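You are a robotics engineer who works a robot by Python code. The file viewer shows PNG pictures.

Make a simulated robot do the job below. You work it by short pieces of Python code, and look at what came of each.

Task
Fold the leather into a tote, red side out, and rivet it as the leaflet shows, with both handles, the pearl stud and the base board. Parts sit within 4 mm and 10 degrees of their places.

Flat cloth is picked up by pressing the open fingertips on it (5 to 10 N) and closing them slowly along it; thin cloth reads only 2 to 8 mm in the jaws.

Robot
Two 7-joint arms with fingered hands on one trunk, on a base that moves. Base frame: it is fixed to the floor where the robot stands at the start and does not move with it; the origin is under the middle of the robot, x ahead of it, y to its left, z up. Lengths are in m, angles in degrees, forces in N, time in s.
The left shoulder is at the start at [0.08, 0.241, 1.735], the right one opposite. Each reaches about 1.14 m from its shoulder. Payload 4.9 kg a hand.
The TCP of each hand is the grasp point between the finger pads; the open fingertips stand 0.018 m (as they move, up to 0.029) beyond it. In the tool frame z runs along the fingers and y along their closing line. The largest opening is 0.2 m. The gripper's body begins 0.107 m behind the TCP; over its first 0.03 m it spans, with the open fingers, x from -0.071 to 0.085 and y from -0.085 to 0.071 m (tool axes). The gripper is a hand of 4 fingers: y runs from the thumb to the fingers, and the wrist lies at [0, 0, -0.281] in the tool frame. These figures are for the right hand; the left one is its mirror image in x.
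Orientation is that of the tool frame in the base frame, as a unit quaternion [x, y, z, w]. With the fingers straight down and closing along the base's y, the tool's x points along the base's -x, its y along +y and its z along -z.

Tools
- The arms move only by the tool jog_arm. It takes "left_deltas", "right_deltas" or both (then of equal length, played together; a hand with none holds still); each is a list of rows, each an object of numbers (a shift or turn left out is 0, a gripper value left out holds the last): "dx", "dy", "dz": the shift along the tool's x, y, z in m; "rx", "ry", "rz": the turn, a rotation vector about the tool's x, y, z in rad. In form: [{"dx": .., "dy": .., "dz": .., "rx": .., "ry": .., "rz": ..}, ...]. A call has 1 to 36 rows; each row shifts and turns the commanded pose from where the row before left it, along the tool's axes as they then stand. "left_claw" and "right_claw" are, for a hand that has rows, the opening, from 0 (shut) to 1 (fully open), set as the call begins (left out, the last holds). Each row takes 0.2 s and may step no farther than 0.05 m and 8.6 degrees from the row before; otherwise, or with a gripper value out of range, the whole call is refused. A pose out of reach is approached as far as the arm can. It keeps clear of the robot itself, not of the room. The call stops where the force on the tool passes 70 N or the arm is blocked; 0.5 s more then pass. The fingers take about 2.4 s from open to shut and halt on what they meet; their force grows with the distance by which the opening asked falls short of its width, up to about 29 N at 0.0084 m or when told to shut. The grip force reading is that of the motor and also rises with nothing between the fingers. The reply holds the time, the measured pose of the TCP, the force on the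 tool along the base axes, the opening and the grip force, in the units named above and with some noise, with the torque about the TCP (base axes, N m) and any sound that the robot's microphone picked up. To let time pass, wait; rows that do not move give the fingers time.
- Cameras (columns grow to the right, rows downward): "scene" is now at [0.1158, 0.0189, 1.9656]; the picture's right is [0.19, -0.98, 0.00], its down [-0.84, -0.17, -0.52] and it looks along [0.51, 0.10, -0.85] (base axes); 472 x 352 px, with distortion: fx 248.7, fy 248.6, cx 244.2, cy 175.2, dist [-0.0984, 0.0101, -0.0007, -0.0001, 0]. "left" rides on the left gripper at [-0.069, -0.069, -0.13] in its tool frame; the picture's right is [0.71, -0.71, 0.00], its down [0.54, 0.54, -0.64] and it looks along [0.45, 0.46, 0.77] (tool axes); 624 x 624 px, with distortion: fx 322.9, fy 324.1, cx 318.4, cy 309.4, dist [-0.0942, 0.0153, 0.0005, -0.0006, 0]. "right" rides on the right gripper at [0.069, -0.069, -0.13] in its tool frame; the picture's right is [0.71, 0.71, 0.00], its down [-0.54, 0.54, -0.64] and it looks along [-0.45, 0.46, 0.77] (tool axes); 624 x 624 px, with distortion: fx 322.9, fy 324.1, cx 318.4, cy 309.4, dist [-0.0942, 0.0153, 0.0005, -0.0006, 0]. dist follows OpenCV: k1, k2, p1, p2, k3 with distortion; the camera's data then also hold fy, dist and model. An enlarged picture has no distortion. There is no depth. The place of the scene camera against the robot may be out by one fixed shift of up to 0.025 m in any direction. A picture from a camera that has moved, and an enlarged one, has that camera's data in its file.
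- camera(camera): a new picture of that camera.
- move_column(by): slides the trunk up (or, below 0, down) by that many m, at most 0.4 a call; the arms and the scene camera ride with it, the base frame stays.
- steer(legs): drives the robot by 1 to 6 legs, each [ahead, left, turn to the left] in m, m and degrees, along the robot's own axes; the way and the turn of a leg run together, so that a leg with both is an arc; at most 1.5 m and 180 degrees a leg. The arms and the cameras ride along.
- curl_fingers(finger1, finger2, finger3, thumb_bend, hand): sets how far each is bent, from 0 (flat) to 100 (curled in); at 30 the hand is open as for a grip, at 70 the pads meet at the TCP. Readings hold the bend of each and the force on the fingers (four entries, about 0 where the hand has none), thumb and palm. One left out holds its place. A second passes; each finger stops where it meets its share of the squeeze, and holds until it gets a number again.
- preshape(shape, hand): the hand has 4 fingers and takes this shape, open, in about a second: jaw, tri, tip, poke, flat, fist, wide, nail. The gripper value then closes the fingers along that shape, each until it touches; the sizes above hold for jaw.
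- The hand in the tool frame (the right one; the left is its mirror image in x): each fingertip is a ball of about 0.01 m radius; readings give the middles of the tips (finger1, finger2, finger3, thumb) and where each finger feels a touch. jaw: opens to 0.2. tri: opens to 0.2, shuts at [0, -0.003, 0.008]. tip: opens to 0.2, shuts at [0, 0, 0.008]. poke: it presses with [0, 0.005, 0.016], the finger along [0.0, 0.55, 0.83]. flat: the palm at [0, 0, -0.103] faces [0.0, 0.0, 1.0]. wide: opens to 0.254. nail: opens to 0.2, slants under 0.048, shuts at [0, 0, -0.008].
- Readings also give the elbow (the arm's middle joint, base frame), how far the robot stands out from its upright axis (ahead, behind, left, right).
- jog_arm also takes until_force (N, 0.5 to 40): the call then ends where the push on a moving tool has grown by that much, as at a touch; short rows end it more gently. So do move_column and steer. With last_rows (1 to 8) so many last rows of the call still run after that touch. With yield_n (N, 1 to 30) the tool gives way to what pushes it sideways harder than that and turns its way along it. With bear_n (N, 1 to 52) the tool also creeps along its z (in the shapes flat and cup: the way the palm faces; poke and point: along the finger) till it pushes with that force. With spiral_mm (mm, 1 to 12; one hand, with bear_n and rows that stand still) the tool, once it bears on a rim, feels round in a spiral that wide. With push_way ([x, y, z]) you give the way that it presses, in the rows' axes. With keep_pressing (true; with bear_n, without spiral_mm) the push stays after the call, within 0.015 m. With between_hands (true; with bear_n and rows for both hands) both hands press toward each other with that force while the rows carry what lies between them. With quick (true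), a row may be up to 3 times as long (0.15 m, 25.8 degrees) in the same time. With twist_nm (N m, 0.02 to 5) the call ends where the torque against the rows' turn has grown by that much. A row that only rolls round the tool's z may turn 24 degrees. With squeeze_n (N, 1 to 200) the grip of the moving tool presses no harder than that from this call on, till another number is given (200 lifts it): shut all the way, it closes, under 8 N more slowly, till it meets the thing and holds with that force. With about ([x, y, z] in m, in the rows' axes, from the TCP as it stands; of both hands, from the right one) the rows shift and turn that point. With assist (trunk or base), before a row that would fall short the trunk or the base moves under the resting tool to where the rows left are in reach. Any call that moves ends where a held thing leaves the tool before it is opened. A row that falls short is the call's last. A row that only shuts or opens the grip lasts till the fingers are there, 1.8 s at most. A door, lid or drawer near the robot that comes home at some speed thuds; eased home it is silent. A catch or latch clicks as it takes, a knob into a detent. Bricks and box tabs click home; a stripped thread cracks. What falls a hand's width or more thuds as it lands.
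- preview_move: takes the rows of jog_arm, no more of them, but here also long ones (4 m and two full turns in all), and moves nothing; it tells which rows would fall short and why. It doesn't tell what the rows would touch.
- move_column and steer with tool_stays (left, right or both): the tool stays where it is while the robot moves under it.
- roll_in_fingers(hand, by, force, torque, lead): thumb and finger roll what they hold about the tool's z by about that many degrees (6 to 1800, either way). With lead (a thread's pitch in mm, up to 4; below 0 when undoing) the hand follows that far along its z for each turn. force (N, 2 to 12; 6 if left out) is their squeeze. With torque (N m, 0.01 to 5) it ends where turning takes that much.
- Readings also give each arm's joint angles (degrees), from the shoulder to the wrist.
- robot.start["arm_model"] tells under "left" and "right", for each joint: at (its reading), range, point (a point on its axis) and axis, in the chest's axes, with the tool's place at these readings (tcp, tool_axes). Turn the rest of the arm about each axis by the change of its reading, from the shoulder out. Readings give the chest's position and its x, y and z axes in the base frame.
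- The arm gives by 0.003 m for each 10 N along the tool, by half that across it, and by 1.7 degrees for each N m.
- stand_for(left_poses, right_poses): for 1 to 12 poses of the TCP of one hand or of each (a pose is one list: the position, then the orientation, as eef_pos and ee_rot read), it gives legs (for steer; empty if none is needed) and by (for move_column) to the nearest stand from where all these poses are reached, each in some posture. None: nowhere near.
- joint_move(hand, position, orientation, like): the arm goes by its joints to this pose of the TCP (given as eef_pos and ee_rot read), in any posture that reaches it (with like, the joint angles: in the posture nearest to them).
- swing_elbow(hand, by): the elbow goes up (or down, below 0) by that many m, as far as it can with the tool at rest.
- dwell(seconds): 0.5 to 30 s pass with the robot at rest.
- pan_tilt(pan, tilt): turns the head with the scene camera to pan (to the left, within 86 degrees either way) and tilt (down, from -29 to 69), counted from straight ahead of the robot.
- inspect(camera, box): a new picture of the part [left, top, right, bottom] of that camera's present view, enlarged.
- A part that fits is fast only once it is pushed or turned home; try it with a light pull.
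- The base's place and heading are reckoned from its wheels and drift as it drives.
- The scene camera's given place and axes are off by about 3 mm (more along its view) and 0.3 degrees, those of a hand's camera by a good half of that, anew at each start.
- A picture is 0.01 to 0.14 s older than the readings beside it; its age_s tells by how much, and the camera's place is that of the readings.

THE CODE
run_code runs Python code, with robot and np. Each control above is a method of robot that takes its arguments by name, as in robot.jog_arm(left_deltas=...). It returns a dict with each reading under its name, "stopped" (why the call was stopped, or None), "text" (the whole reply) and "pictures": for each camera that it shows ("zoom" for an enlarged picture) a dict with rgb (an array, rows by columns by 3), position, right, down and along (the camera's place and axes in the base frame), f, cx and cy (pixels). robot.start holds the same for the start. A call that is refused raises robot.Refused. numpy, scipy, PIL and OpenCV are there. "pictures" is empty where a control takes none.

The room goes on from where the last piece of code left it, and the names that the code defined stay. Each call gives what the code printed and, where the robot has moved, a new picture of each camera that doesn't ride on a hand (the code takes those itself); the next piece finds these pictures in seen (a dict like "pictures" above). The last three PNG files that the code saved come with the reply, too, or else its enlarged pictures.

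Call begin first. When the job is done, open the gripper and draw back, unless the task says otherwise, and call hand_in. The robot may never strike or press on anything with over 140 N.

Request:
begin()

```text
The code runs in /workdir/runs/start0.
t: 0.0
left_eef_pos: [0.6071, 0.5389, 1.0596]
left_ee_rot: [0.0, 1.0, -0.001, -0.001]
left_ft_force: [0.4, 1.0, 0.2]
left_ft_torque: [-0.01, 0.0, -0.01]
left_gripper_width: 0.1998
left_gripper_force: 0.1
left_shape: jaw
left_bend: [30.0, 30.0, 30.0, 30.0]
left_finger forces: [0.1, 0.1, 0.0, 0.0, 0.0, 0.0]
left_fingertips: [[-0.1106, 0.0003, 0.0074], [0.0007, 0.1105, 0.0088], [0.1105, 0.0002, 0.0079], [-0.0002, -0.1106, 0.008]]
left_joint angles: [36.3, 19.3, -9.3, 79.0, 3.1, -97.9, 62.9]
left_elbow: [0.2316, 0.3472, 1.326]
right_eef_pos: [0.4069, 0.0236, 1.1326]
right_ee_rot: [-0.001, 1.0, -0.001, 0.0]
right_ft_force: [-0.8, -0.2, 0.0]
right_ft_torque: [0.03, -0.02, 0.0]
right_gripper_width: 0.2001
right_gripper_force: 0.1
right_shape: jaw
right_bend: [30.0, 30.0, 30.0, 30.0]
right_finger forces: [0.1, 0.0, 0.0, 0.0, 0.0, 0.1]
right_fingertips: [[0.1095, -0.0003, 0.0077], [-0.001, 0.1095, 0.0082], [-0.1094, 0.0006, 0.0068], [0.0005, -0.11, 0.008]]
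right_joint angles: [13.7, -4.0, -50.5, 116.3, -3.4, -113.6, -54.6]
right_elbow: [0.0834, -0.207, 1.2877]
trunk travel left (down, up): [-0.753, 0.087]
robot x, y, heading: [0.0011, -0.0004, -0.1]
stands out: [0.727, 0.3, 0.659, 0.333]
chest position: [0.005, 0.0026, 1.7354]
chest axes: [[1.0, 0.0, -0.0029], [0.0, 1.0, -0.0016], [0.0029, 0.0016, 1.0]]
head pan, tilt: [11.1, 58.3]
at 0 s; pictures: scene
```

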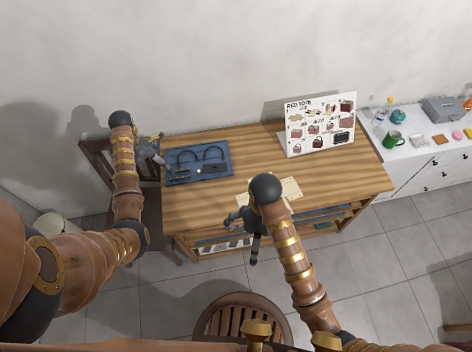

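```python
from PIL import Image
import json
def save(p,name):
    Image.fromarray(p['rgb']).save(name)
print(robot.start.keys())
print(robot.start['arm_model'])
r=robot.inspect(camera='scene',box=[278,85,368,165]); print(r['text']); 
z=r['pictures']['zoom']; print(z['rgb'].shape, {k:v for k,v in z.items() if k!='rgb'})
save(z,'leaf.png')
r=robot.inspect(camera='scene',box=[155,125,245,195]); save(r['pictures']['zoom'],'tray.png')
r=robot.inspect(camera='scene',box=[220,160,320,235]); save(r['pictures']['zoom'],'leather.png')
```

```text
dict_keys(['stopped', 'text', 't', 'left_eef_pos', 'left_ee_rot', 'left_ft_force', 'left_ft_torque', 'left_gripper_width', 'left_gripper_force', 'left_shape', 'left_bend', 'left_finger forces', 'left_fingertips', 'left_joint angles', 'left_elbow', 'right_eef_pos', 'right_ee_rot', 'right_ft_force', 'right_ft_torque', 'right_gripper_width', 'right_gripper_force', 'right_shape', 'right_bend', 'right_finger forces', 'right_fingertips', 'right_joint angles', 'right_elbow', 'trunk travel left (down, up)', 'robot x, y, heading', 'stands out', 'chest position', 'chest axes', 'head pan, tilt', 'pictures', 'arm_model'])
{'left': {'at': [36.31, 19.33, -9.3, 78.95, 3.12, -97.92, 62.92], 'range': [[-107.0, 107.0], [-66.0, 124.0], [-147.0, 147.0], [2.0, 147.0], [-164.0, 164.0], [-115.0, 115.0], [-172.0, 172.0]], 'point': [[0.0747, 0.238, 0.1111], [0.075, 0.2382, 0.0007], [0.1111, 0.2647, -0.1257], [0.2305, 0.3439, -0.4071], [0.3511, 0.4082, -0.4291], [0.5985, 0.5347, -0.3889], [0.5988, 0.5348, -0.4589]], 'axis': [[-0.0029, -0.0016, 1.0], [0.5922, -0.8058, 0.0004], [-0.2695, -0.1976, 0.9425], [0.4616, -0.8855, -0.0536], [-0.8812, -0.4507, -0.1431], [0.4553, -0.8903, 0.0003], [-0.0049, -0.0022, 1.0]], 'slides': [False, False, False, False, False, False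, False], 'tcp': [0.5999, 0.5353, -0.6696], 'tool_axes': [[-1.0, -0.0001, -0.0049], [-0.0001, 1.0, 0.0022], [0.0049, 0.0022, -1.0]]}, 'right': {'at': [13.69, -3.99, -50.52, 116.29, -3.42, -113.59, -54.62], 'range': [[-107.0, 107.0], [-66.0, 124.0], [-147.0, 147.0], [2.0, 147.0], [-164.0, 164.0], [-115.0, 115.0], [-172.0, 172.0]], 'point': [[0.0747, -0.2439, 0.1103], [0.075, -0.2437, 0.0], [0.0663, -0.2413, -0.1339], [0.0791, -0.2108, -0.4479], [0.1898, -0.1291, -0.4322], [0.3989, 0.0196, -0.3185], [0.3993, 0.0197, -0.3885]], 'axis': [[0.0029, 0.0016, -1.0], [-0.2367, -0.9716, -0.0022], [-0.0648, 0.0181, -0.9977], [0.5977, -0.7999, -0.0533], [0.7452, 0.5298, 0.4051], [0.579, -0.8153, 0.0012], [0.0051, 0.0021, -1.0]], 'slides': [False, False, False, False, False, False, False], 'tcp': [0.4004, 0.0202, -0.5992], 'tool_axes': [[-1.0, 0.0001, -0.0051], [0.0, 1.0, 0.0021], [0.0051, 0.0021, -1.0]]}}
4.20 times; it has an f, cx and cy of its own
(351, 472, 3) {'position': array([0.1158, 0.0189, 1.9656]), 'right': array([ 0.193 , -0.9812,  0.001 ]), 'down': array([-0.8367, -0.1651, -0.5222]), 'along': array([ 0.5126,  0.1   , -0.8528]), 'f': 1044.0, 'cx': -105.4, 'cy': 393.7, 'age_s': 0.041}
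at 0 s; pictures: leaf.png, tray.png, leather.png
```

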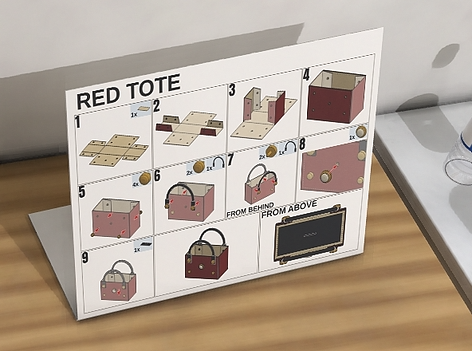

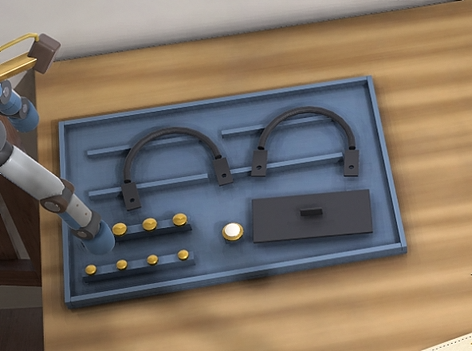

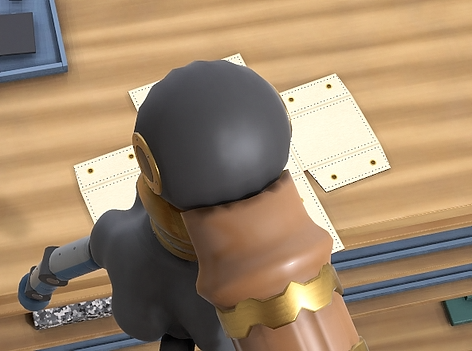

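```python
ims=[]
for box in ([285,95,325,130],[318,88,362,123],[285,118,325,153],[318,115,362,150]):
    r=robot.inspect(camera='scene',box=box); ims.append(r['pictures']['zoom']['rgb'])
    print(r['text'], ims[-1].shape)
H=max(i.shape[0] for i in ims);W=max(i.shape[1] for i in ims)
M=np.zeros((2*H,2*W,3),np.uint8)
for k,i in enumerate(ims): M[(k//2)*H:(k//2)*H+i.shape[0],(k%2)*W:(k%2)*W+i.shape[1]]=i
Image.fromarray(M).resize((int(M.shape[1]*1.5),int(M.shape[0]*1.5)),Image.LANCZOS).save('leaf.png')
r=robot.camera(camera='left'); save(r['pictures']['left'],'l.png'); print({k:v for k,v in r['pictures']['left'].items() if k!='rgb'})
r=robot.camera(camera='right'); save(r['pictures']['right'],'r.png');print({k:v for k,v in r['pictures']['right'].items() if k!='rgb'})
```

```text
9.63 times; it has an f, cx and cy of its own (351, 472, 3)
9.35 times; it has an f, cx and cy of its own (351, 472, 3)
9.79 times; it has an f, cx and cy of its own (351, 472, 3)
9.61 times; it has an f, cx and cy of its own (351, 472, 3)
{'position': array([0.6752, 0.4713, 1.1891]), 'right': array([-0.7081, -0.7062,  0.0023]), 'down': array([-0.5393,  0.5428,  0.6439]), 'along': array([-0.4559,  0.4546, -0.7652]), 'f': 322.9, 'cx': 318.4, 'cy': 309.4, 'fy': 324.1, 'dist': array([-0.0942,  0.0153,  0.0005, -0.0006,  0.    ]), 'model': 'radial', 'age_s': 0.033}
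{'position': array([ 0.3385, -0.044 ,  1.2624]), 'right': array([-0.7051,  0.7091, -0.0012]), 'down': array([0.5435, 0.5414, 0.6416]), 'along': array([ 0.4556,  0.4517, -0.767 ]), 'f': 322.9, 'cx': 318.4, 'cy': 309.4, 'fy': 324.1, 'dist': array([-0.0942,  0.0153,  0.0005, -0.0006,  0.    ]), 'model': 'radial', 'age_s': 0.041}
at 0 s; pictures: leaf.png, l.png, r.png
```

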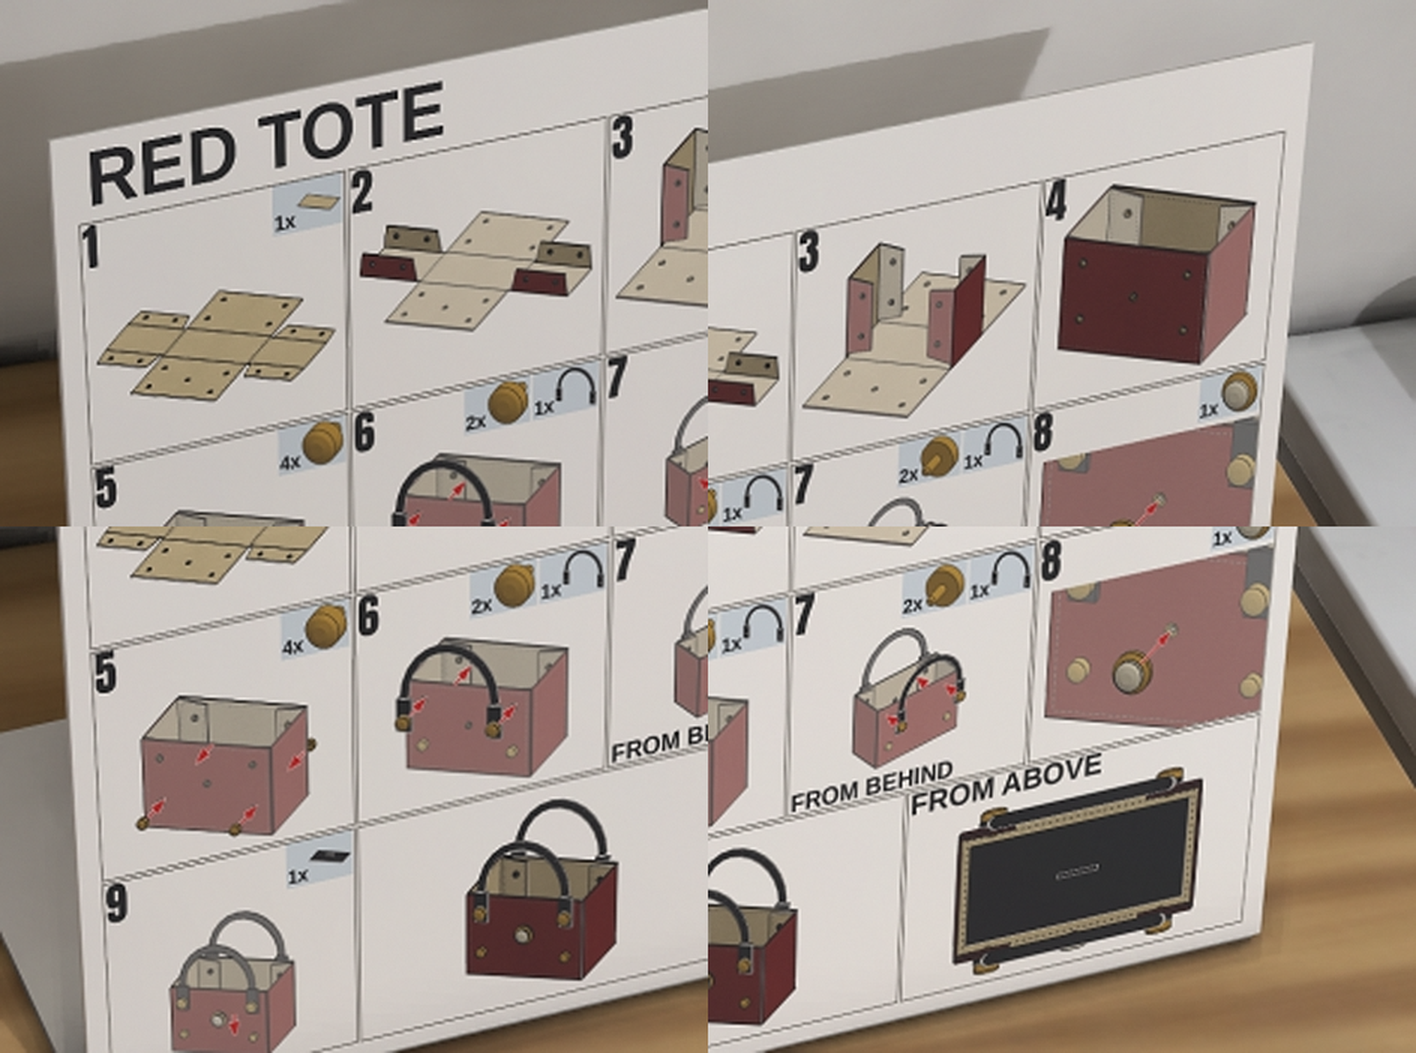

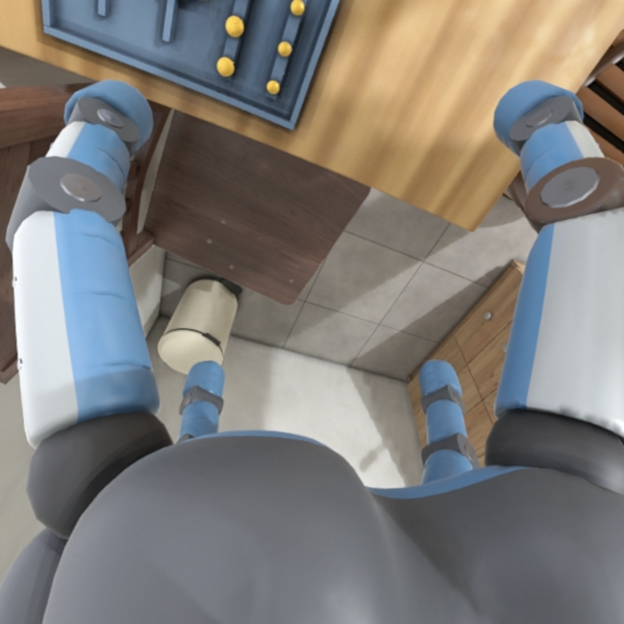

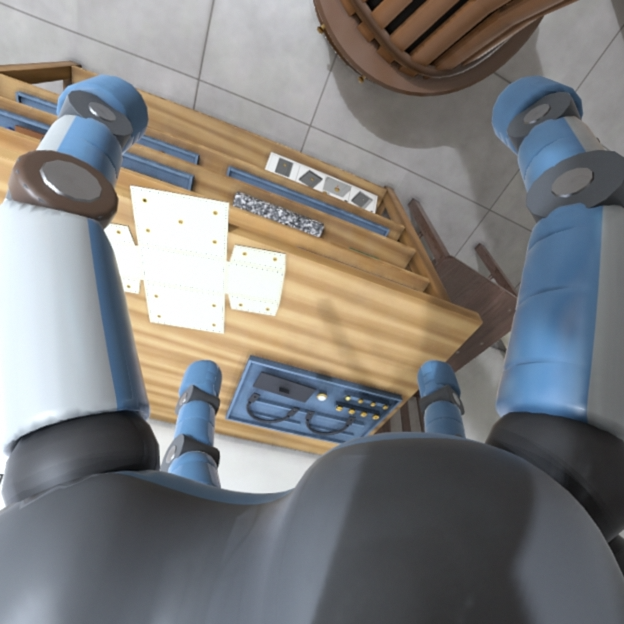

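```python
import cv2, time
from scipy.spatial.transform import Rotation as Rot
from scipy.optimize import least_squares
S={'last':robot.start}
def upd(r):
    if 'right_eef_pos' in r: S['last']=r
    return r
def pose(h,r=None):
    r=r or S['last']
    return np.array(r[h+'_eef_pos'],float), Rot.from_quat(r[h+'_ee_rot'])
def Kof(c):
    return np.array([[c['f'],0,c['cx']],[0,c.get('fy',c['f']),c['cy']],[0,0,1.]]), np.array(c.get('dist',np.zeros(5)),float)
def Rof(c):
    M=np.array([c['right'],c['down'],c['along']],float).T
    u,s,vt=np.linalg.svd(M); return u@vt
def ray(c,uv):
    K,D=Kof(c)
    p=cv2.undistortPointsIter(np.array(uv,float).reshape(-1,1,2),K,D,None,None,(3,50,1e-9)).reshape(-1,2)
    d=np.c_[p,np.ones(len(p))]@Rof(c).T
    d/=np.linalg.norm(d,axis=1)[:,None]
    return d if np.ndim(uv)>1 else d[0]
def proj(c,P):
    K,D=Kof(c)
    Q=(np.array(P,float).reshape(-1,3)-c['position'])@Rof(c)
    uv=cv2.projectPoints(Q,np.zeros(3),np.zeros(3),K,D)[0].reshape(-1,2)
    return uv if np.ndim(P)>1 else uv[0]
def onz(c,uv,z):
    d=np.atleast_2d(ray(c,uv)); t=(z-c['position'][2])/d[:,2]
    P=c['position']+d*t[:,None]
    return P if np.ndim(uv)>1 else P[0]
def onplane(c,uv,p0,n):
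    d=np.atleast_2d(ray(c,uv)); t=((np.array(p0)-c['position'])@n)/(d@n)
    P=c['position']+d*t[:,None]
    return P if np.ndim(uv)>1 else P[0]
def tri(obs):
    A=np.zeros((3,3));b=np.zeros(3)
    for c,uv in obs:
        d=ray(c,uv); M=np.eye(3)-np.outer(d,d); A+=M; b+=M@c['position']
    P=np.linalg.solve(A,b)
    return P,[np.round(proj(c,P)-np.array(uv),1) for c,uv in obs]
def cam(n): return robot.camera(camera=n)['pictures'][n]
def zoom(n,box): return robot.inspect(camera=n,box=[int(round(b)) for b in box])['pictures']['zoom']
def brief(r,hs=('left','right')):
    s=f"t={r['t']} stopped={r['stopped']}"
    for h in hs:
        s+=f"\n {h}: p={r[h+'_eef_pos']} q={r[h+'_ee_rot']} F={r[h+'_ft_force']} T={r[h+'_ft_torque']} w={r[h+'_gripper_width']} gf={r[h+'_gripper_force']} ff={r[h+'_finger forces']} j={r[h+'_joint angles']}"
    if 'sound' in r['text'].lower(): s+='\n'+'\n'.join(l for l in r['text'].split('\n') if 'sound' in l.lower())
    print(s)
def rows_between(p0,R0,p1,R1,step=0.04,ang=8.0,n=None):
    rv=(R0.inv()*R1).as_rotvec()
    n=n or max(1,int(np.ceil(np.linalg.norm(p1-p0)/step-1e-9)),int(np.ceil(np.degrees(np.linalg.norm(rv))/ang-1e-9)))
    rows=[];Rc=R0
    for i in range(n):
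        d=Rc.inv().apply((p1-p0)/n); w=rv/n
        rows.append(dict(dx=float(d[0]),dy=float(d[1]),dz=float(d[2]),rx=float(w[0]),ry=float(w[1]),rz=float(w[2])))
        Rc=Rc*Rot.from_rotvec(w)
    return rows
def Rzy(z,y):
    z=np.array(z,float);z/=np.linalg.norm(z);y=np.array(y,float);y=y-z*(y@z);y/=np.linalg.norm(y)
    return Rot.from_matrix(np.array([np.cross(y,z),y,z]).T)
p,R=pose('right')
rows=rows_between(p,R,np.array([0.42,-0.35,1.20]),R)
print(robot.preview_move(right_deltas=rows)['text'])
r=upd(robot.jog_arm(right_deltas=rows)); print(r['text']); print(r['pictures'].keys())
```

```text
every row is in reach
right fingertips at the last pose, as now bent (base frame): [[0.309, -0.351, 1.192], [0.418, -0.242, 1.192], [0.527, -0.351, 1.192], [0.418, -0.461, 1.192]]
t: 3.4
left_eef_pos: [0.6075, 0.5387, 1.0597]
left_ee_rot: [0.0, 1.0, -0.001, -0.001]
left_ft_force: [-0.3, 0.1, 0.4]
left_ft_torque: [0.02, 0.01, 0.04]
left_gripper_width: 0.1998
left_gripper_force: 0.1
left_shape: jaw
left_bend: [30.0, 30.0, 30.0, 30.0]
left_finger forces: [0.0, 0.0, 0.0, 0.0, 0.0, 0.0]
left_fingertips: [[-0.1106, 0.0003, 0.0074], [0.0007, 0.1105, 0.0088], [0.1105, 0.0002, 0.0079], [-0.0002, -0.1106, 0.008]]
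left_joint angles: [36.3, 19.4, -9.3, 78.9, 3.2, -98.0, 62.9]
left_elbow: [0.2364, 0.345, 1.3271]
right_eef_pos: [0.4187, -0.3509, 1.2013]
right_ee_rot: [-0.001, 1.0, -0.001, -0.001]
right_ft_force: [0.3, 0.4, 1.0]
right_ft_torque: [-0.02, 0.0, 0.01]
right_gripper_width: 0.2001
right_gripper_force: 0.1
right_shape: jaw
right_bend: [30.0, 30.0, 30.0, 30.0]
right_finger forces: [0.0, 0.0, 0.1, 0.0, 0.0, 0.0]
right_fingertips: [[0.1095, -0.0003, 0.0077], [-0.001, 0.1095, 0.0082], [-0.1094, 0.0006, 0.0068], [0.0005, -0.11, 0.008]]
right_joint angles: [104.1, -29.2, -67.4, 131.0, -29.9, -115.5, -143.6]
right_elbow: [0.1671, -0.0517, 1.34]
right joints allow a turn about the tool's z of: [310.0, -30.0]
trunk travel left (down, up): [-0.753, 0.087]
robot x, y, heading: [0.0011, -0.0004, -0.1]
stands out: [0.727, 0.3, 0.659, 0.472]
chest position: [0.0065, 0.0025, 1.7348]
chest axes: [[1.0, 0.0, -0.0034], [0.0, 1.0, -0.0011], [0.0034, 0.0011, 1.0]]
head pan, tilt: [11.1, 58.3]
dict_keys([])
at 3 s; pictures: scene
```

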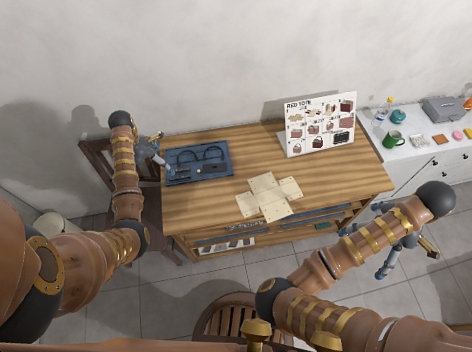

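```python
def up(p,name,k=2):
    im=Image.fromarray(p['rgb'] if isinstance(p,dict) else p); im.resize((im.width*k,im.height*k),Image.LANCZOS).save(name)
zl=zoom('scene',[228,165,312,228]); up(zl,'a.png',2)
zt=zoom('scene',[158,132,242,195]); up(zt,'b.png',2)
cr=cam('right'); save(cr,'c.png')
print({k:v for k,v in zl.items() if k!='rgb'})
```

```text
{'position': array([0.1168, 0.018 , 1.9657]), 'right': array([ 1.930e-01, -9.812e-01,  4.000e-04]), 'down': array([-0.8369, -0.1649, -0.5219]), 'along': array([ 0.5121,  0.1004, -0.853 ]), 'f': 1367.8, 'cx': 91.9, 'cy': 56.2, 'age_s': 0.038}
at 3 s; pictures: a.png, b.png, c.png
```

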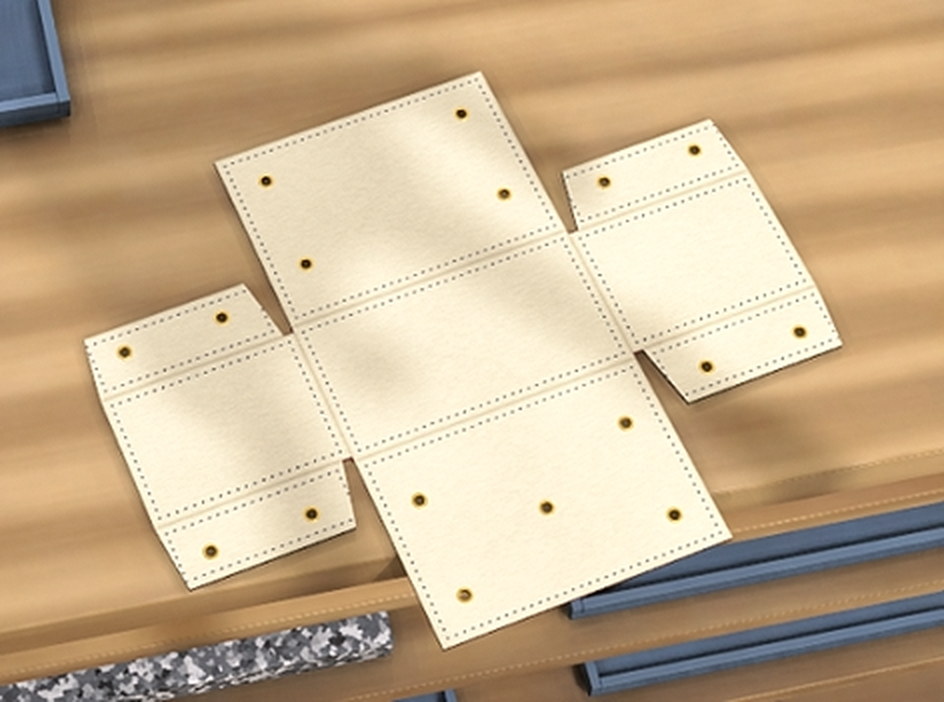

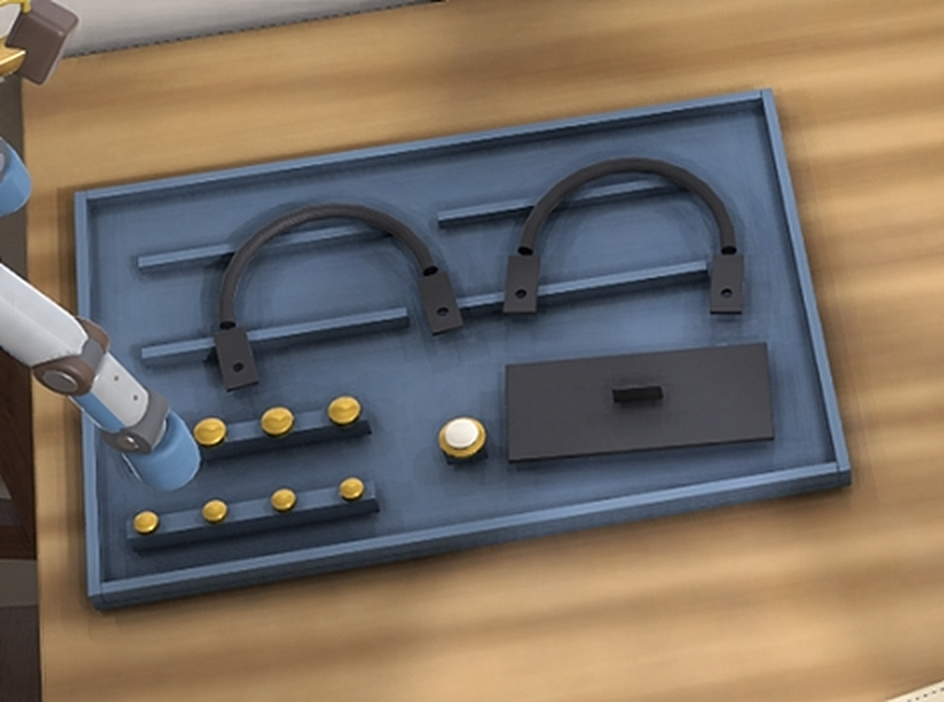

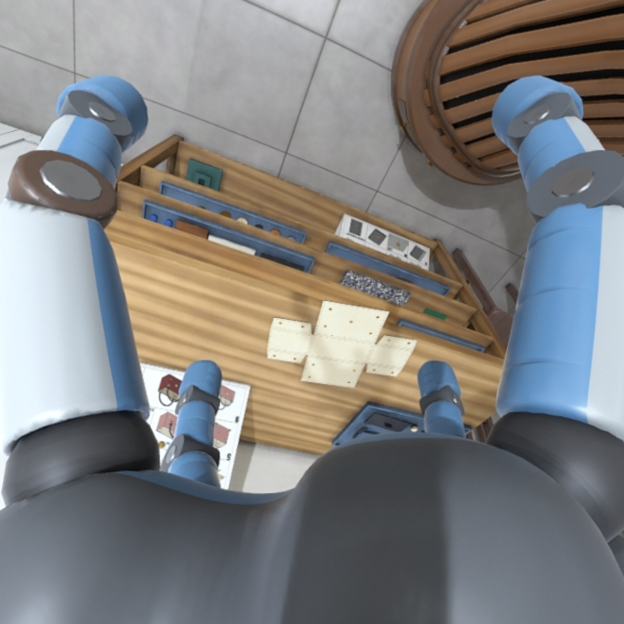

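```python
zr=zoom('right',[260,270,425,435]); up(zr,'a.png',2); print(zr['rgb'].shape,{k:v for k,v in zr.items() if k!='rgb'})
```

```text
(624, 624, 3) {'position': array([ 0.349 , -0.4187,  1.3305]), 'right': array([-0.7071,  0.7071,  0.0013]), 'down': array([0.5429, 0.5418, 0.6417]), 'along': array([ 0.453 ,  0.4544, -0.767 ]), 'f': 1194.1, 'cx': 219.6, 'cy': 148.3, 'age_s': 0.038}
at 3 s; pictures: a.png
```

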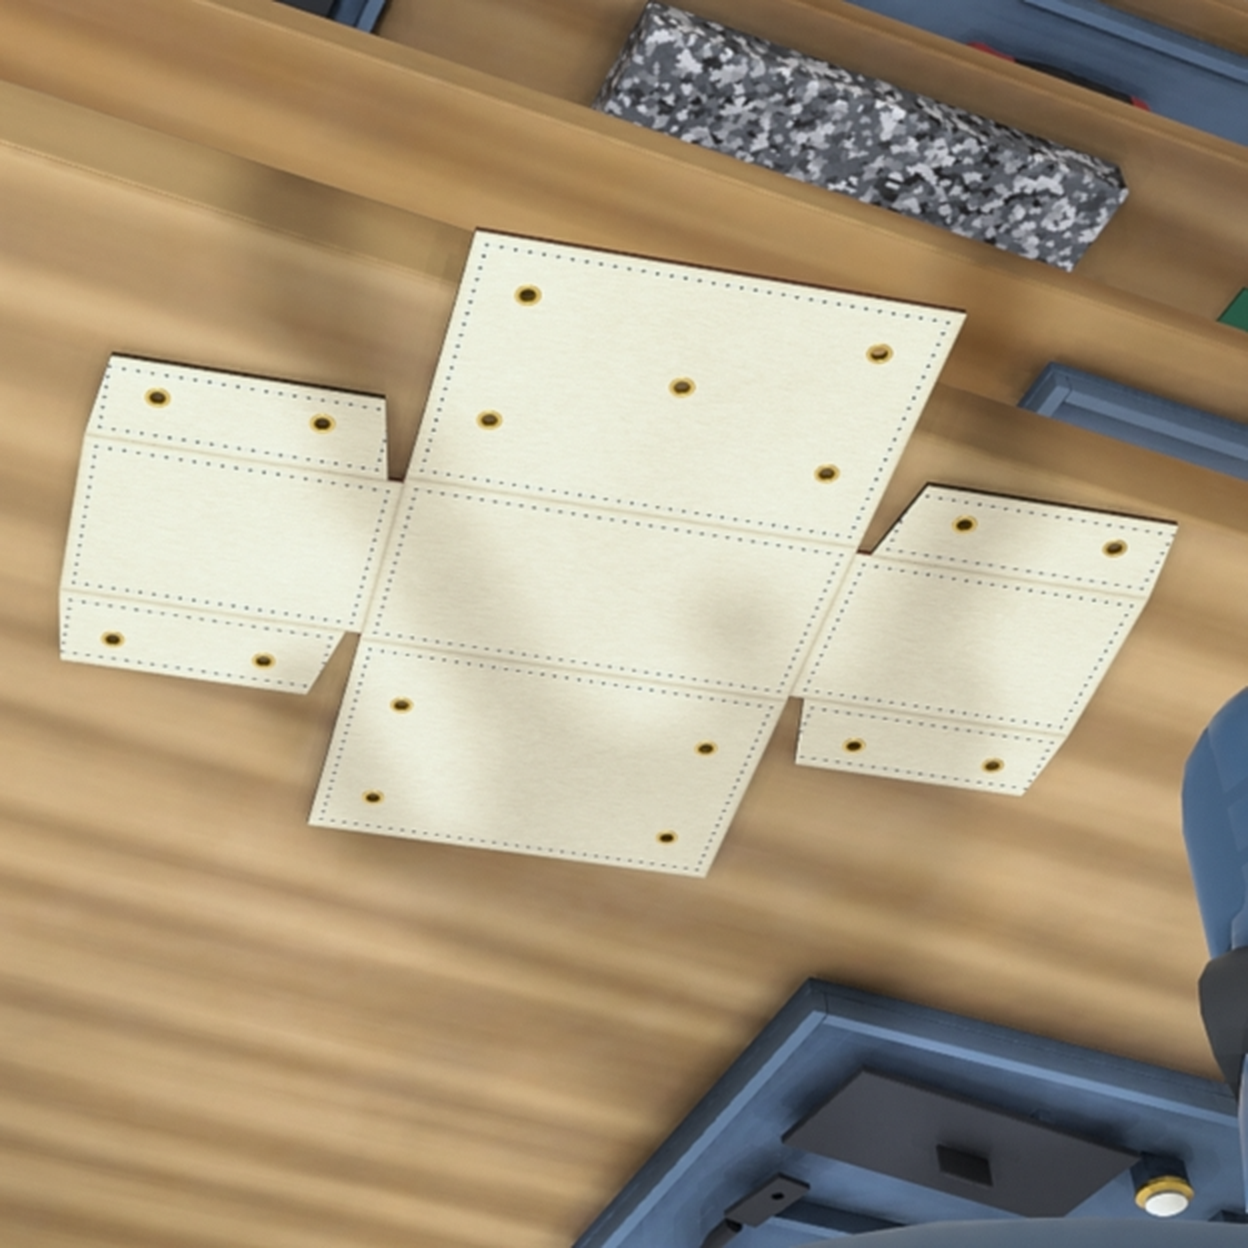

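```python
np.set_printoptions(precision=4,suppress=True,linewidth=160)
pairs={ # scene zoom(2x) , right zoom(2x)
'F_topR':((674,515),(527,295)),'F_topL':((464,595),(879,353)),'F_mid':((546,507),(681,387)),'F_lowR':((626,423),(489,420)),'F_lowL':((419,500),(826,473)),
'B_lowR':((504,194),(401,705)),'B_lowL':((306,264),(706,748)),'B_topR':((461,114),(373,797)),'B_topL':((266,181),(666,838)),
'RF_top':((799,332),(158,397)),'RF_low':((707,367),(322,423)),'RB_top':((694,150),(113,639)),'RB_low':((604,182),(263,661)),
'LF_top':((211,551),(1114,548)),'LF_low':((311,514),(964,524)),'LB_top':((124,352),(992,765)),'LB_low':((221,317),(853,745)),
'cFR':((732,537),(476,231)),'cFL':((443,650),(965,313)),'cBR':((481,71),(309,824)),'cBL':((215,163),(705,877)),
'bFR':((634,353),(405,481)),'bFL':((354,459),(857,551)),'bBR':((568,232),(361,634)),'bBL':((291,331),(790,696))}
P0={}
for k,(a,b) in pairs.items():
    P,e=tri([(zl,np.array(a)/2-0.25),(zr,np.array(b)/2-0.25)]); P0[k]=P; print(k,P,e)
```

```text
F_topR [ 0.6325 -0.1034  0.8268] [array([-1. ,  3.3]), array([-4. ,  3.8])]
F_topL [ 0.5776 -0.0168  0.8255] [array([-0.7,  3.2]), array([-3.5,  3.6])]
F_mid [ 0.6257 -0.0468  0.8257] [array([-0.9,  3.3]), array([-3.9,  3.8])]
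F_lowR [ 0.6731 -0.0771  0.8266] [array([-1.2,  3.5]), array([-4.3,  4. ])]
F_lowL [0.6183 0.0095 0.8252] [array([-0.9,  3.3]), array([-3.7,  3.6])]
B_lowR [ 0.7825 -0.0061  0.8247] [array([-1.7,  3.6]), array([-4.5,  3.8])]
B_lowL [0.7268 0.0802 0.8246] [array([-1.3,  3.6]), array([-4. ,  3.7])]
B_topR [0.8233 0.0206 0.8241] [array([-1.8,  3.6]), array([-4.5,  3.7])]
B_topL [0.768  0.1069 0.8242] [array([-1.4,  3.4]), array([-3.9,  3.5])]
RF_top [ 0.7346 -0.1505  0.8261] [array([-1.8,  3.8]), array([-5.4,  4.3])]
RF_low [ 0.7083 -0.1104  0.8265] [array([-1.5,  3.7]), array([-4.8,  4.2])]
RB_top [ 0.8242 -0.0927  0.8248] [array([-2.1,  3.8]), array([-5.4,  4.1])]
RB_low [ 0.7981 -0.0523  0.8249] [array([-1.8,  3.6]), array([-4.9,  3.9])]
LF_top [0.5766 0.0965 0.8248] [array([-0.7,  3.2]), array([-3.4,  3.3])]
LF_low [0.6026 0.0559 0.8248] [array([-0.8,  3.2]), array([-3.5,  3.4])]
LB_top [0.6657 0.155  0.8237] [array([-1. ,  3.3]), array([-3.5,  3.3])]
LB_low [0.6921 0.1143 0.8236] [array([-1.2,  3.5]), array([-3.8,  3.5])]
cFR [ 0.6265 -0.1297  0.8274] [array([-1. ,  3.5]), array([-4.3,  4.1])]
cFL [ 0.5511 -0.0115  0.8253] [array([-0.5,  2.8]), array([-3.1,  3.2])]
cBR [0.849  0.0146 0.8248] [array([-2. ,  3.9]), array([-5.,  4.])]
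cBL [0.773  0.1329 0.8243] [array([-1.4,  3.5]), array([-3.9,  3.5])]
bFR [ 0.7089 -0.0766  0.8259] [array([-1.6,  4. ]), array([-5.1,  4.5])]
bFL [0.6323 0.0414 0.8257] [array([-0.9,  3.3]), array([-3.6,  3.5])]
bBR [ 0.7674 -0.0387  0.8247] [array([-1.8,  3.9]), array([-5. ,  4.2])]
bBL [0.6914 0.081  0.8233] [array([-1.2,  3.5]), array([-3.9,  3.6])]
at 3 s; pictures: none, as the robot has not moved
```

```python
sc=seen['scene']
for n,uv in dict(FL=(160,234),FR=(395,187),BL=(160,139),BR=(362,108),trayFL=(166,186),trayFR=(233,175),trayBR=(226,140),leafL=(287,158),leafR=(354,143)).items():
    print(n,onz(sc,uv,0.825))
AM=robot.start['arm_model']
def chest(r=None):
    r=r or S['last']; M=np.array(r['chest axes'],float).T; u,s,vt=np.linalg.svd(M)
    return np.array(r['chest position'],float),u@vt
def rodr(a,t):
    K=np.array([[0,-a[2],a[1]],[a[2],0,-a[0]],[-a[1],a[0],0]]); return np.eye(3)+np.sin(t)*K+(1-np.cos(t))*K@K
MD={}
for h in ('left','right'):
    m=AM[h]; ax=np.array(m['axis']);ax/=np.linalg.norm(ax,axis=1)[:,None]
    T=np.array(m['tool_axes']).T;u,s,vt=np.linalg.svd(T)
    MD[h]=dict(at=np.array(m['at']),rng=np.array(m['range']),pt=np.array(m['point']),ax=ax,tcp=np.array(m['tcp']),T=u@vt)
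def fk(h,q,ch=None,jac=False):
    m=MD[h]; cp,cR=ch or chest(); Rm=cR.copy(); t=cp.copy(); pts=[];axs=[]
    for i in range(7):
        pts.append(Rm@m['pt'][i]+t); axs.append(Rm@m['ax'][i])
        Ri=rodr(m['ax'][i],np.radians(q[i]-m['at'][i]))
        t=t+Rm@(m['pt'][i]-Ri@m['pt'][i]); Rm=Rm@Ri
    p=Rm@m['tcp']+t; R=Rm@m['T']; pts=np.array(pts);axs=np.array(axs)
    if jac: return p,R,pts,np.vstack([np.cross(axs,p-pts).T,axs.T])
    return p,R,pts
for h in ('left','right'):
    p,R,pts=fk(h,S['last'][h+'_joint angles']); print(p,S['last'][h+'_eef_pos'],Rot.from_matrix(R).as_quat()); print(pts)
```

```text
FL [0.4012 0.4827 0.825 ]
FR [ 0.8857 -0.6652  0.825 ]
BL [0.9535 0.696  0.825 ]
BR [ 1.4701 -0.5185  0.825 ]
trayFL [0.6559 0.545  0.825 ]
trayFR [0.7912 0.2116 0.825 ]
trayBR [1.0199 0.3047 0.825 ]
leafL [ 0.9598 -0.0624  0.825 ]
leafR [ 1.1498 -0.4482  0.825 ]
[0.6044 0.5368 1.0629] [0.6075, 0.5387, 1.0597] [ 0.0003  1.     -0.0002  0.0005]
[[0.0816 0.2406 1.8454]
 [0.0815 0.2407 1.735 ]
 [0.1173 0.2671 1.6085]
 [0.236  0.3462 1.3268]
 [0.3566 0.4105 1.3043]
 [0.6041 0.537  1.3436]
 [0.6041 0.5369 1.2736]]
[ 0.4155 -0.3518  1.2013] [0.4187, -0.3509, 1.2013] [-0.0006  1.      0.0002  0.0002]
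[[ 0.0816 -0.2413  1.8451]
 [ 0.0815 -0.2412  1.7348]
 [ 0.0974 -0.1776  1.6177]
 [ 0.1682 -0.0521  1.3367]
 [ 0.2649 -0.1482  1.3612]
 [ 0.4154 -0.3519  1.482 ]
 [ 0.4154 -0.3519  1.412 ]]
at 3 s; pictures: none, as the robot has not moved
```

```python
def ik(h,p,R,q0=None,ch=None,pref=None,wp=0.02,margin=4):
    m=MD[h]; ch=ch or chest(); Rm=R.as_matrix(); lo=m['rng'][:,0]+margin; hi=m['rng'][:,1]-margin
    q0=np.clip(np.array(q0 if q0 is not None else S['last'][h+'_joint angles'],float),lo+1e-3,hi-1e-3)
    pref=np.array(pref if pref is not None else q0,float)
    def f(q):
        pp,RR,pts=fk(h,q,ch)
        return np.r_[(pp-p)*100,Rot.from_matrix(RR@Rm.T).as_rotvec()*30,np.radians(q-pref)*wp*10]
    s=least_squares(f,q0,bounds=(lo,hi),max_nfev=60,x_scale=30)
    e=f(s.x); return s.x,np.linalg.norm(e[:3])/100,np.degrees(np.linalg.norm(e[3:6])/30)
def ikall(h,p,R,ch=None,n=12,seed=0):
    rs=np.random.RandomState(seed); m=MD[h]; out=[]
    for i in range(n):
        q0=np.array([0,20,0,80,0,-70,0.])+rs.uniform(-1,1,7)*np.array([50,30,60,30,120,60,150])
        q,ep,er=ik(h,p,R,q0,ch,pref=[0,15,0,80,0,-50,0],wp=0.01)
        if ep<0.002 and er<0.7 and not any(np.abs(q-o).max()<12 for o in out): out.append(q)
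    return out
DOWN=Rot.from_quat([0,1,0,0])
for h,p in (('right',[0.45,-0.30,1.12]),('left',[0.45,0.30,1.12])):
    for q in ikall(h,np.array(p),DOWN): print(h,np.round(q),fk(h,q)[2][3])
```

```text
right [ -39.  -12.   41.  120.    8. -111.  -89.] [ 0.0498 -0.3016  1.2909]
right [-33.  90. 143. 121. -55. -47. 168.] [ 0.4692 -0.0169  1.7018]
right [  56.  -12.  -41.  120.   -8. -111. -109.] [ 0.0696 -0.1757  1.2907]
left [ -37.  -12.   40.  120.    8. -111.   90.] [0.0497 0.2974 1.2906]
left [  56.  -12.  -40.  120.   -8. -111.   71.] [0.0694 0.1761 1.2908]
at 3 s; pictures: none, as the robot has not moved
```

```python
def jm(h,p,R,like=None,show=True):
    kw=dict(hand=h,position=[float(x) for x in p],orientation=[float(x) for x in R.as_quat()])
    if like is not None: kw['like']=[float(x) for x in like]
    r=upd(robot.joint_move(**kw)); 
    if show: brief(r,(h,))
    return r
q,_,_=ik('right',np.array([0.58,-0.30,1.09]),DOWN,[-10,15,10,90,0,-100,-90]); print(q)
jm('right',[0.58,-0.30,1.09],DOWN,q)
p,R=pose('left'); r=upd(robot.jog_arm(left_deltas=rows_between(p,R,np.array([0.58,0.30,1.09]),DOWN))); brief(r)
r=upd(robot.steer(legs=[[0,0,23],[0.06,-0.14,0]])); print(r['text'])
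r=upd(robot.pan_tilt(pan=0,tilt=60))
```

```text
[  -5.2485    6.9881   13.2434   99.3788   -1.686  -106.1368  -98.3775]
t=10.4 stopped=None
 right: p=[0.58, -0.2998, 1.0893] q=[0.001, 1.0, -0.003, 0.0] F=[0.0, 0.4, 0.4] T=[0.02, 0.03, -0.02] w=0.2001 gf=0.1 ff=[0.0, 0.0, 0.0, 0.0, 0.1, 0.0] j=[-3.3, 6.5, 10.9, 100.0, -1.5, -106.2, -98.0]
t=13.0 stopped=None
 left: p=[0.5777, 0.2986, 1.0906] q=[-0.001, 1.0, 0.003, 0.0] F=[0.8, 0.4, -0.6] T=[0.03, -0.02, 0.01] w=0.1999 gf=0.0 ff=[0.0, 0.0, 0.1, 0.0, 0.0, 0.1] j=[20.5, 6.4, -15.3, 100.5, 1.6, -106.5, 85.2]
 right: p=[0.5794, -0.3011, 1.0899] q=[0.001, 1.0, -0.002, 0.0] F=[0.2, -0.7, 0.3] T=[0.0, -0.01, 0.0] w=0.2001 gf=0.1 ff=[0.0, 0.0, 0.0, 0.1, 0.1, 0.0] j=[-3.2, 6.6, 11.0, 99.9, -1.5, -106.2, -98.1]
t: 16.2
left_eef_pos: [0.5203, 0.402, 1.0914]
left_ee_rot: [-0.208, 0.978, 0.003, 0.0]
left_ft_force: [-0.1, -0.4, -0.6]
left_ft_torque: [0.02, -0.01, 0.02]
left_gripper_width: 0.1999
left_gripper_force: 0.0
left_shape: jaw
left_bend: [30.0, 30.0, 30.0, 30.0]
left_finger forces: [0.0, 0.1, 0.0, 0.0, 0.0, 0.0]
left_fingertips: [[-0.1106, 0.0003, 0.0074], [0.0007, 0.1105, 0.0088], [0.1105, 0.0002, 0.0079], [-0.0002, -0.1106, 0.008]]
left_joint angles: [20.5, 6.4, -15.3, 100.6, 1.5, -106.6, 85.2]
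left_elbow: [0.159, 0.2051, 1.295]
right_eef_pos: [0.7668, -0.1474, 1.0884]
right_ee_rot: [-0.207, 0.978, 0.0, -0.001]
right_ft_force: [0.1, -0.7, -0.1]
right_ft_torque: [0.06, 0.01, -0.01]
right_gripper_width: 0.2001
right_gripper_force: 0.0
right_shape: jaw
right_bend: [30.0, 30.0, 30.0, 30.0]
right_finger forces: [0.1, 0.0, 0.0, 0.0, 0.0, 0.0]
right_fingertips: [[0.1095, -0.0003, 0.0077], [-0.001, 0.1095, 0.0082], [-0.1094, 0.0006, 0.0068], [0.0005, -0.11, 0.008]]
right_joint angles: [-3.1, 6.6, 11.0, 99.9, -1.4, -106.2, -98.2]
right_elbow: [0.3664, -0.2576, 1.2927]
trunk travel left (down, up): [-0.752, 0.088]
robot x, y, heading: [0.1088, -0.1054, 23.8]
stands out: [0.701, 0.3, 0.418, 0.424]
chest position: [0.1199, -0.1039, 1.7342]
chest axes: [[0.9139, 0.4058, -0.0039], [-0.4058, 0.914, 0.0015], [0.0042, 0.0002, 1.0]]
head pan, tilt: [11.1, 58.3]
at 17 s; pictures: scene
```

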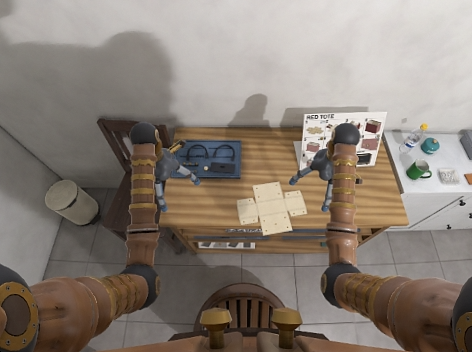

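```python
TH=23.0
RW=Rot.from_euler('z',TH,degrees=True)   # work->base
def toW(p): return RW.inv().apply(np.array(p,float))
def toB(p): return RW.apply(np.array(p,float))
def pose(h,r=None):
    r=r or S['last']
    return toW(r[h+'_eef_pos']), RW.inv()*Rot.from_quat(r[h+'_ee_rot'])
def force(h,r=None): return toW((r or S['last'])[h+'_ft_force'])
def torque(h,r=None): return toW((r or S['last'])[h+'_ft_torque'])
def joints(h): return np.array(S['last'][h+'_joint angles'])
def tipsT(h,r=None): return np.array((r or S['last'])[h+'_fingertips'])
def tipsW(h,r=None):
    p,R=pose(h,r); return p+R.apply(tipsT(h,r))
def chest(r=None):
    r=r or S['last']; M=np.array(r['chest axes'],float).T; u,s,vt=np.linalg.svd(M)
    return toW(r['chest position']),RW.inv().as_matrix()@u@vt
def cW(c):
    c=dict(c)
    for k in ('position','right','down','along'): c[k]=toW(c[k])
    return c
def cam(n): return cW(robot.camera(camera=n)['pictures'][n])
def zoom(n,box): return cW(robot.inspect(camera=n,box=[int(round(b)) for b in box])['pictures']['zoom'])
def brief(r=None,hs=('left','right')):
    r=r or S['last']
    s=f"t={r['t']} stopped={r['stopped']}"
    for h in hs:
        p,R=pose(h,r); M=R.as_matrix()
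        s+=f"\n {h}: p={p} z={np.round(M[:,2],3)} y={np.round(M[:,1],3)} F={np.round(force(h,r),1)} w={r[h+'_gripper_width']} gf={r[h+'_gripper_force']} ff={r[h+'_finger forces']} j={np.round(r[h+'_joint angles']).astype(int).tolist()}"
    ex=extra(r)
    print(s+(('\n '+ex) if ex else ''))
KNOWN=('t:','left_eef','left_ee_','left_ft','left_gripper','left_shape','left_bend','left_finger forces','left_fingertips','left_joint a','left_elbow','right_eef','right_ee_','right_ft','right_gripper','right_shape','right_bend','right_finger forces','right_fingertips','right_joint a','right_elbow','trunk travel','robot x','stands out','chest ','head pan')
def extra(r): return ' | '.join(l for l in r['text'].split('\n') if l and not l.startswith(KNOWN))
def jm(h,p,R,like=None,show=True):
    kw=dict(hand=h,position=[float(x) for x in toB(p)],orientation=[float(x) for x in (RW*R).as_quat()])
    if like is not None: kw['like']=[float(x) for x in like]
    r=upd(robot.joint_move(**kw)); 
    if show: brief(r,(h,))
    return r
def zoomat(n,P,half,c=None):
    c=c or cam(n); uv=proj(c,P); H,W=c['rgb'].shape[:2]; hw=half*W/H
    x=np.clip(uv[0],hw,W-hw); y=np.clip(uv[1],half,H-half)
    return zoom(n,[x-hw,y-half,x+hw,y+half])
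def mosaic(ims,name,cols=2,k=1.0):
    ims=[i['rgb'] if isinstance(i,dict) else i for i in ims]
    H=max(i.shape[0] for i in ims);W=max(i.shape[1] for i in ims); n=len(ims); rws=(n+cols-1)//cols
    M=np.zeros((rws*H,cols*W,3),np.uint8)
    for j,i in enumerate(ims): M[(j//cols)*H:(j//cols)*H+i.shape[0],(j%cols)*W:(j%cols)*W+i.shape[1]]=i
    im=Image.fromarray(M)
    if k!=1: im=im.resize((int(im.width*k),int(im.height*k)),Image.LANCZOS)
    im.save(name)
brief(); print(chest())
mosaic([cam('left'),cam('right')],'a.png')
```

```text
t=17.3 stopped=None
 left: p=[0.6355 0.1673 1.092 ] z=[ 0.001  0.004 -1.   ] y=[-0.018  1.     0.004] F=[ 0.5 -0.1  1.1] w=0.1999 gf=0.0 ff=[0.0, 0.0, 0.0, 0.0, 0.0, 0.1] j=[20, 6, -15, 100, 2, -106, 85]
 right: p=[ 0.6485 -0.4324  1.0901] z=[-0.    -0.002 -1.   ] y=[-0.016  1.    -0.002] F=[ 0.  -0.2  0. ] w=0.2001 gf=0.1 ff=[0.0, 0.0, 0.1, 0.0, 0.0, 0.1] j=[-3, 7, 11, 100, -1, -106, -98]
(array([ 0.0684, -0.1398,  1.7345]), array([[ 0.9999, -0.0169,  0.0032],
       [ 0.0169,  0.9999,  0.0003],
       [-0.0032, -0.0002,  1.    ]]))
at 17 s; pictures: a.png
```

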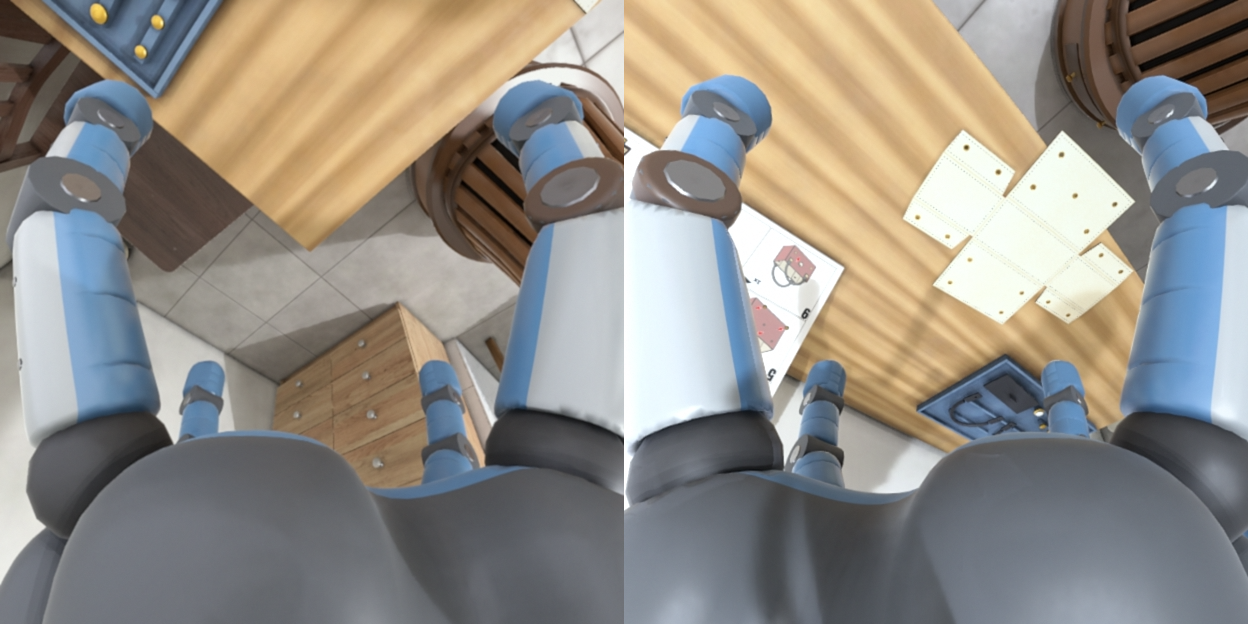

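```python
CAMP={'right':np.array([0.069,-0.069,-0.13]),'left':np.array([-0.069,-0.069,-0.13])}
CAMR={}
for h in ('left','right'):
    c=cam(h); p,R=pose(h); CAMR[h]=R.inv().as_matrix()@Rof(c); print(h,R.inv().apply(c['position']-p),CAMR[h].T)
def lookpose(h,cpos,target,Rnear,v=230,roll=0):
    a=np.arctan((v-309.4)/324); dT=CAMR[h]@np.array([0,np.sin(a),np.cos(a)])
    d=np.array(target,float)-np.array(cpos,float); d/=np.linalg.norm(d)
    d0=Rnear.apply(dT); ax=np.cross(d0,d); an=np.arctan2(np.linalg.norm(ax),d0@d)
    R=Rot.from_rotvec(d*np.radians(roll))*Rot.from_rotvec(ax/np.linalg.norm(ax)*an)*Rnear
    return np.array(cpos)-R.apply(CAMP[h]),R
def plan(h,wps,step=0.04,ang=8.0):
    p,R=pose(h); rows=[]
    for p1,R1 in wps:
        p1=np.array(p1,float); R1=R if R1 is None else R1
        rows+=rows_between(p,R,p1,R1,step,ang); p,R=p1,R1
    return rows
def pv(h,wps):
    p,R=pose(h); rows=plan(h,wps)
    if len(rows)>36: rows=plan(h,wps,0.2,40)
    t=robot.preview_move(**{h+'_deltas':rows})['text']; return t
def go(h,p,R=None,step=0.04,ang=8.0,show=True,check=True,**kw):
    return path(h,[(p,R)],step,ang,show,check,**kw)
def path(h,wps,step=0.04,ang=8.0,show=True,check=True,**kw):
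    if check:
        t=pv(h,wps)
        if not t.startswith('every row is in reach'): raise RuntimeError(t)
    rows=plan(h,wps,step,ang)
    if 'claw' in kw: kw[h+'_claw']=kw.pop('claw')
    for i in range(0,len(rows),36):
        r=upd(robot.jog_arm(**{h+'_deltas':rows[i:i+36]},**kw))
        if r['stopped']: break
    if show: brief(r,(h,))
    return r
p,R=lookpose('right',[0.55,-0.62,1.17],[0.92,-0.64,0.97],pose('right')[1],roll=0); print(p,R.as_matrix()); print(pv('right',[(p,R)]))
p2,R2=lookpose('left',[0.72,0.10,1.13],[0.92,0.10,0.83],pose('left')[1]*Rot.from_euler('z',-90,degrees=True),roll=0); print(p2,R2.as_matrix()); print(pv('left',[(p2,R2)]))
p3,R3=lookpose('left',[0.72,0.10,1.13],[0.92,0.10,0.83],pose('left')[1]*Rot.from_euler('z',90,degrees=True),roll=0); print(p3,R3.as_matrix()); print(pv('left',[(p3,R3)]))
```

```text
left [-0.0699 -0.0691 -0.1273] [[ 0.7067 -0.7075  0.    ]
 [ 0.5413  0.5407 -0.6439]
 [ 0.4555  0.4551  0.7651]]
right [ 0.069  -0.0673 -0.1281] [[ 0.7084  0.7058  0.0006]
 [-0.54    0.5426 -0.6434]
 [-0.4545  0.4555  0.7655]]
[ 0.7026 -0.6098  1.1149] [[-0.7095  0.3564  0.6079]
 [ 0.2044  0.9297 -0.3064]
 [-0.6744 -0.0931 -0.7325]]
every row is in reach
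right fingertips at the last pose, as now bent (base frame): [[0.81, -0.297, 1.035], [0.886, -0.178, 1.099], [0.969, -0.277, 1.182], [0.893, -0.396, 1.119]]
[0.7934 0.0765 0.9869] [[ 0.3142 -0.6145  0.7236]
 [-0.9345 -0.0658  0.3499]
 [-0.1674 -0.7862 -0.5949]]
every row is in reach
left fingertips at the last pose, as now bent (base frame): [[0.633, 0.466, 1.0], [0.645, 0.352, 0.895], [0.777, 0.304, 0.963], [0.764, 0.418, 1.067]]
[0.8276 0.1193 1.0097] [[ 0.1948  0.9567  0.2163]
 [ 0.9492 -0.1283 -0.2872]
 [-0.247   0.2613 -0.9331]]
every row is in reach
left fingertips at the last pose, as now bent (base frame): [[0.739, 0.327, 1.029], [0.82, 0.46, 1.03], [0.697, 0.536, 0.974], [0.616, 0.404, 0.973]]
at 17 s; pictures: scene
```

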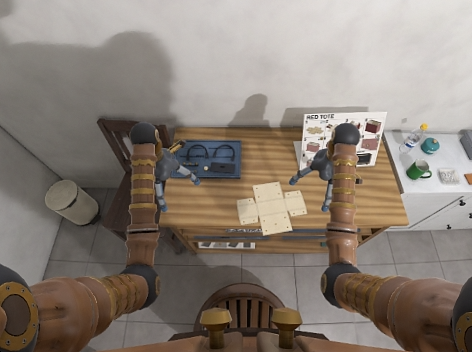

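```python
go('right',p,R); go('left',p3,R3)
cl=cam('left');cr=cam('right'); mosaic([cl,cr],'a.png')
```

```text
t=19.6 stopped=None
 right: p=[ 0.7028 -0.6086  1.1146] z=[ 0.609 -0.305 -0.732] y=[ 0.356  0.93  -0.091] F=[-0.5 -0.2 -0.1] w=0.2001 gf=0.0 ff=[0.0, 0.0, 0.0, 0.1, 0.0, 0.0] j=[3, -6, 16, 107, -5, -58, -88]
 right joints allow a turn about the tool's z of: [260.0, -80.0]
t=22.7 stopped=None
 left: p=[0.8281 0.1208 1.0092] z=[ 0.215 -0.29  -0.933] y=[ 0.957 -0.129  0.261] F=[-1.2  0.6  0.3] w=0.1999 gf=0.2 ff=[0.1, 0.0, 0.0, 0.0, 0.0, 0.0] j=[21, 26, -22, 61, 28, -74, -16]
 left joints allow a turn about the tool's z of: [170.0, -200.0]
at 23 s; pictures: scene, a.png
```

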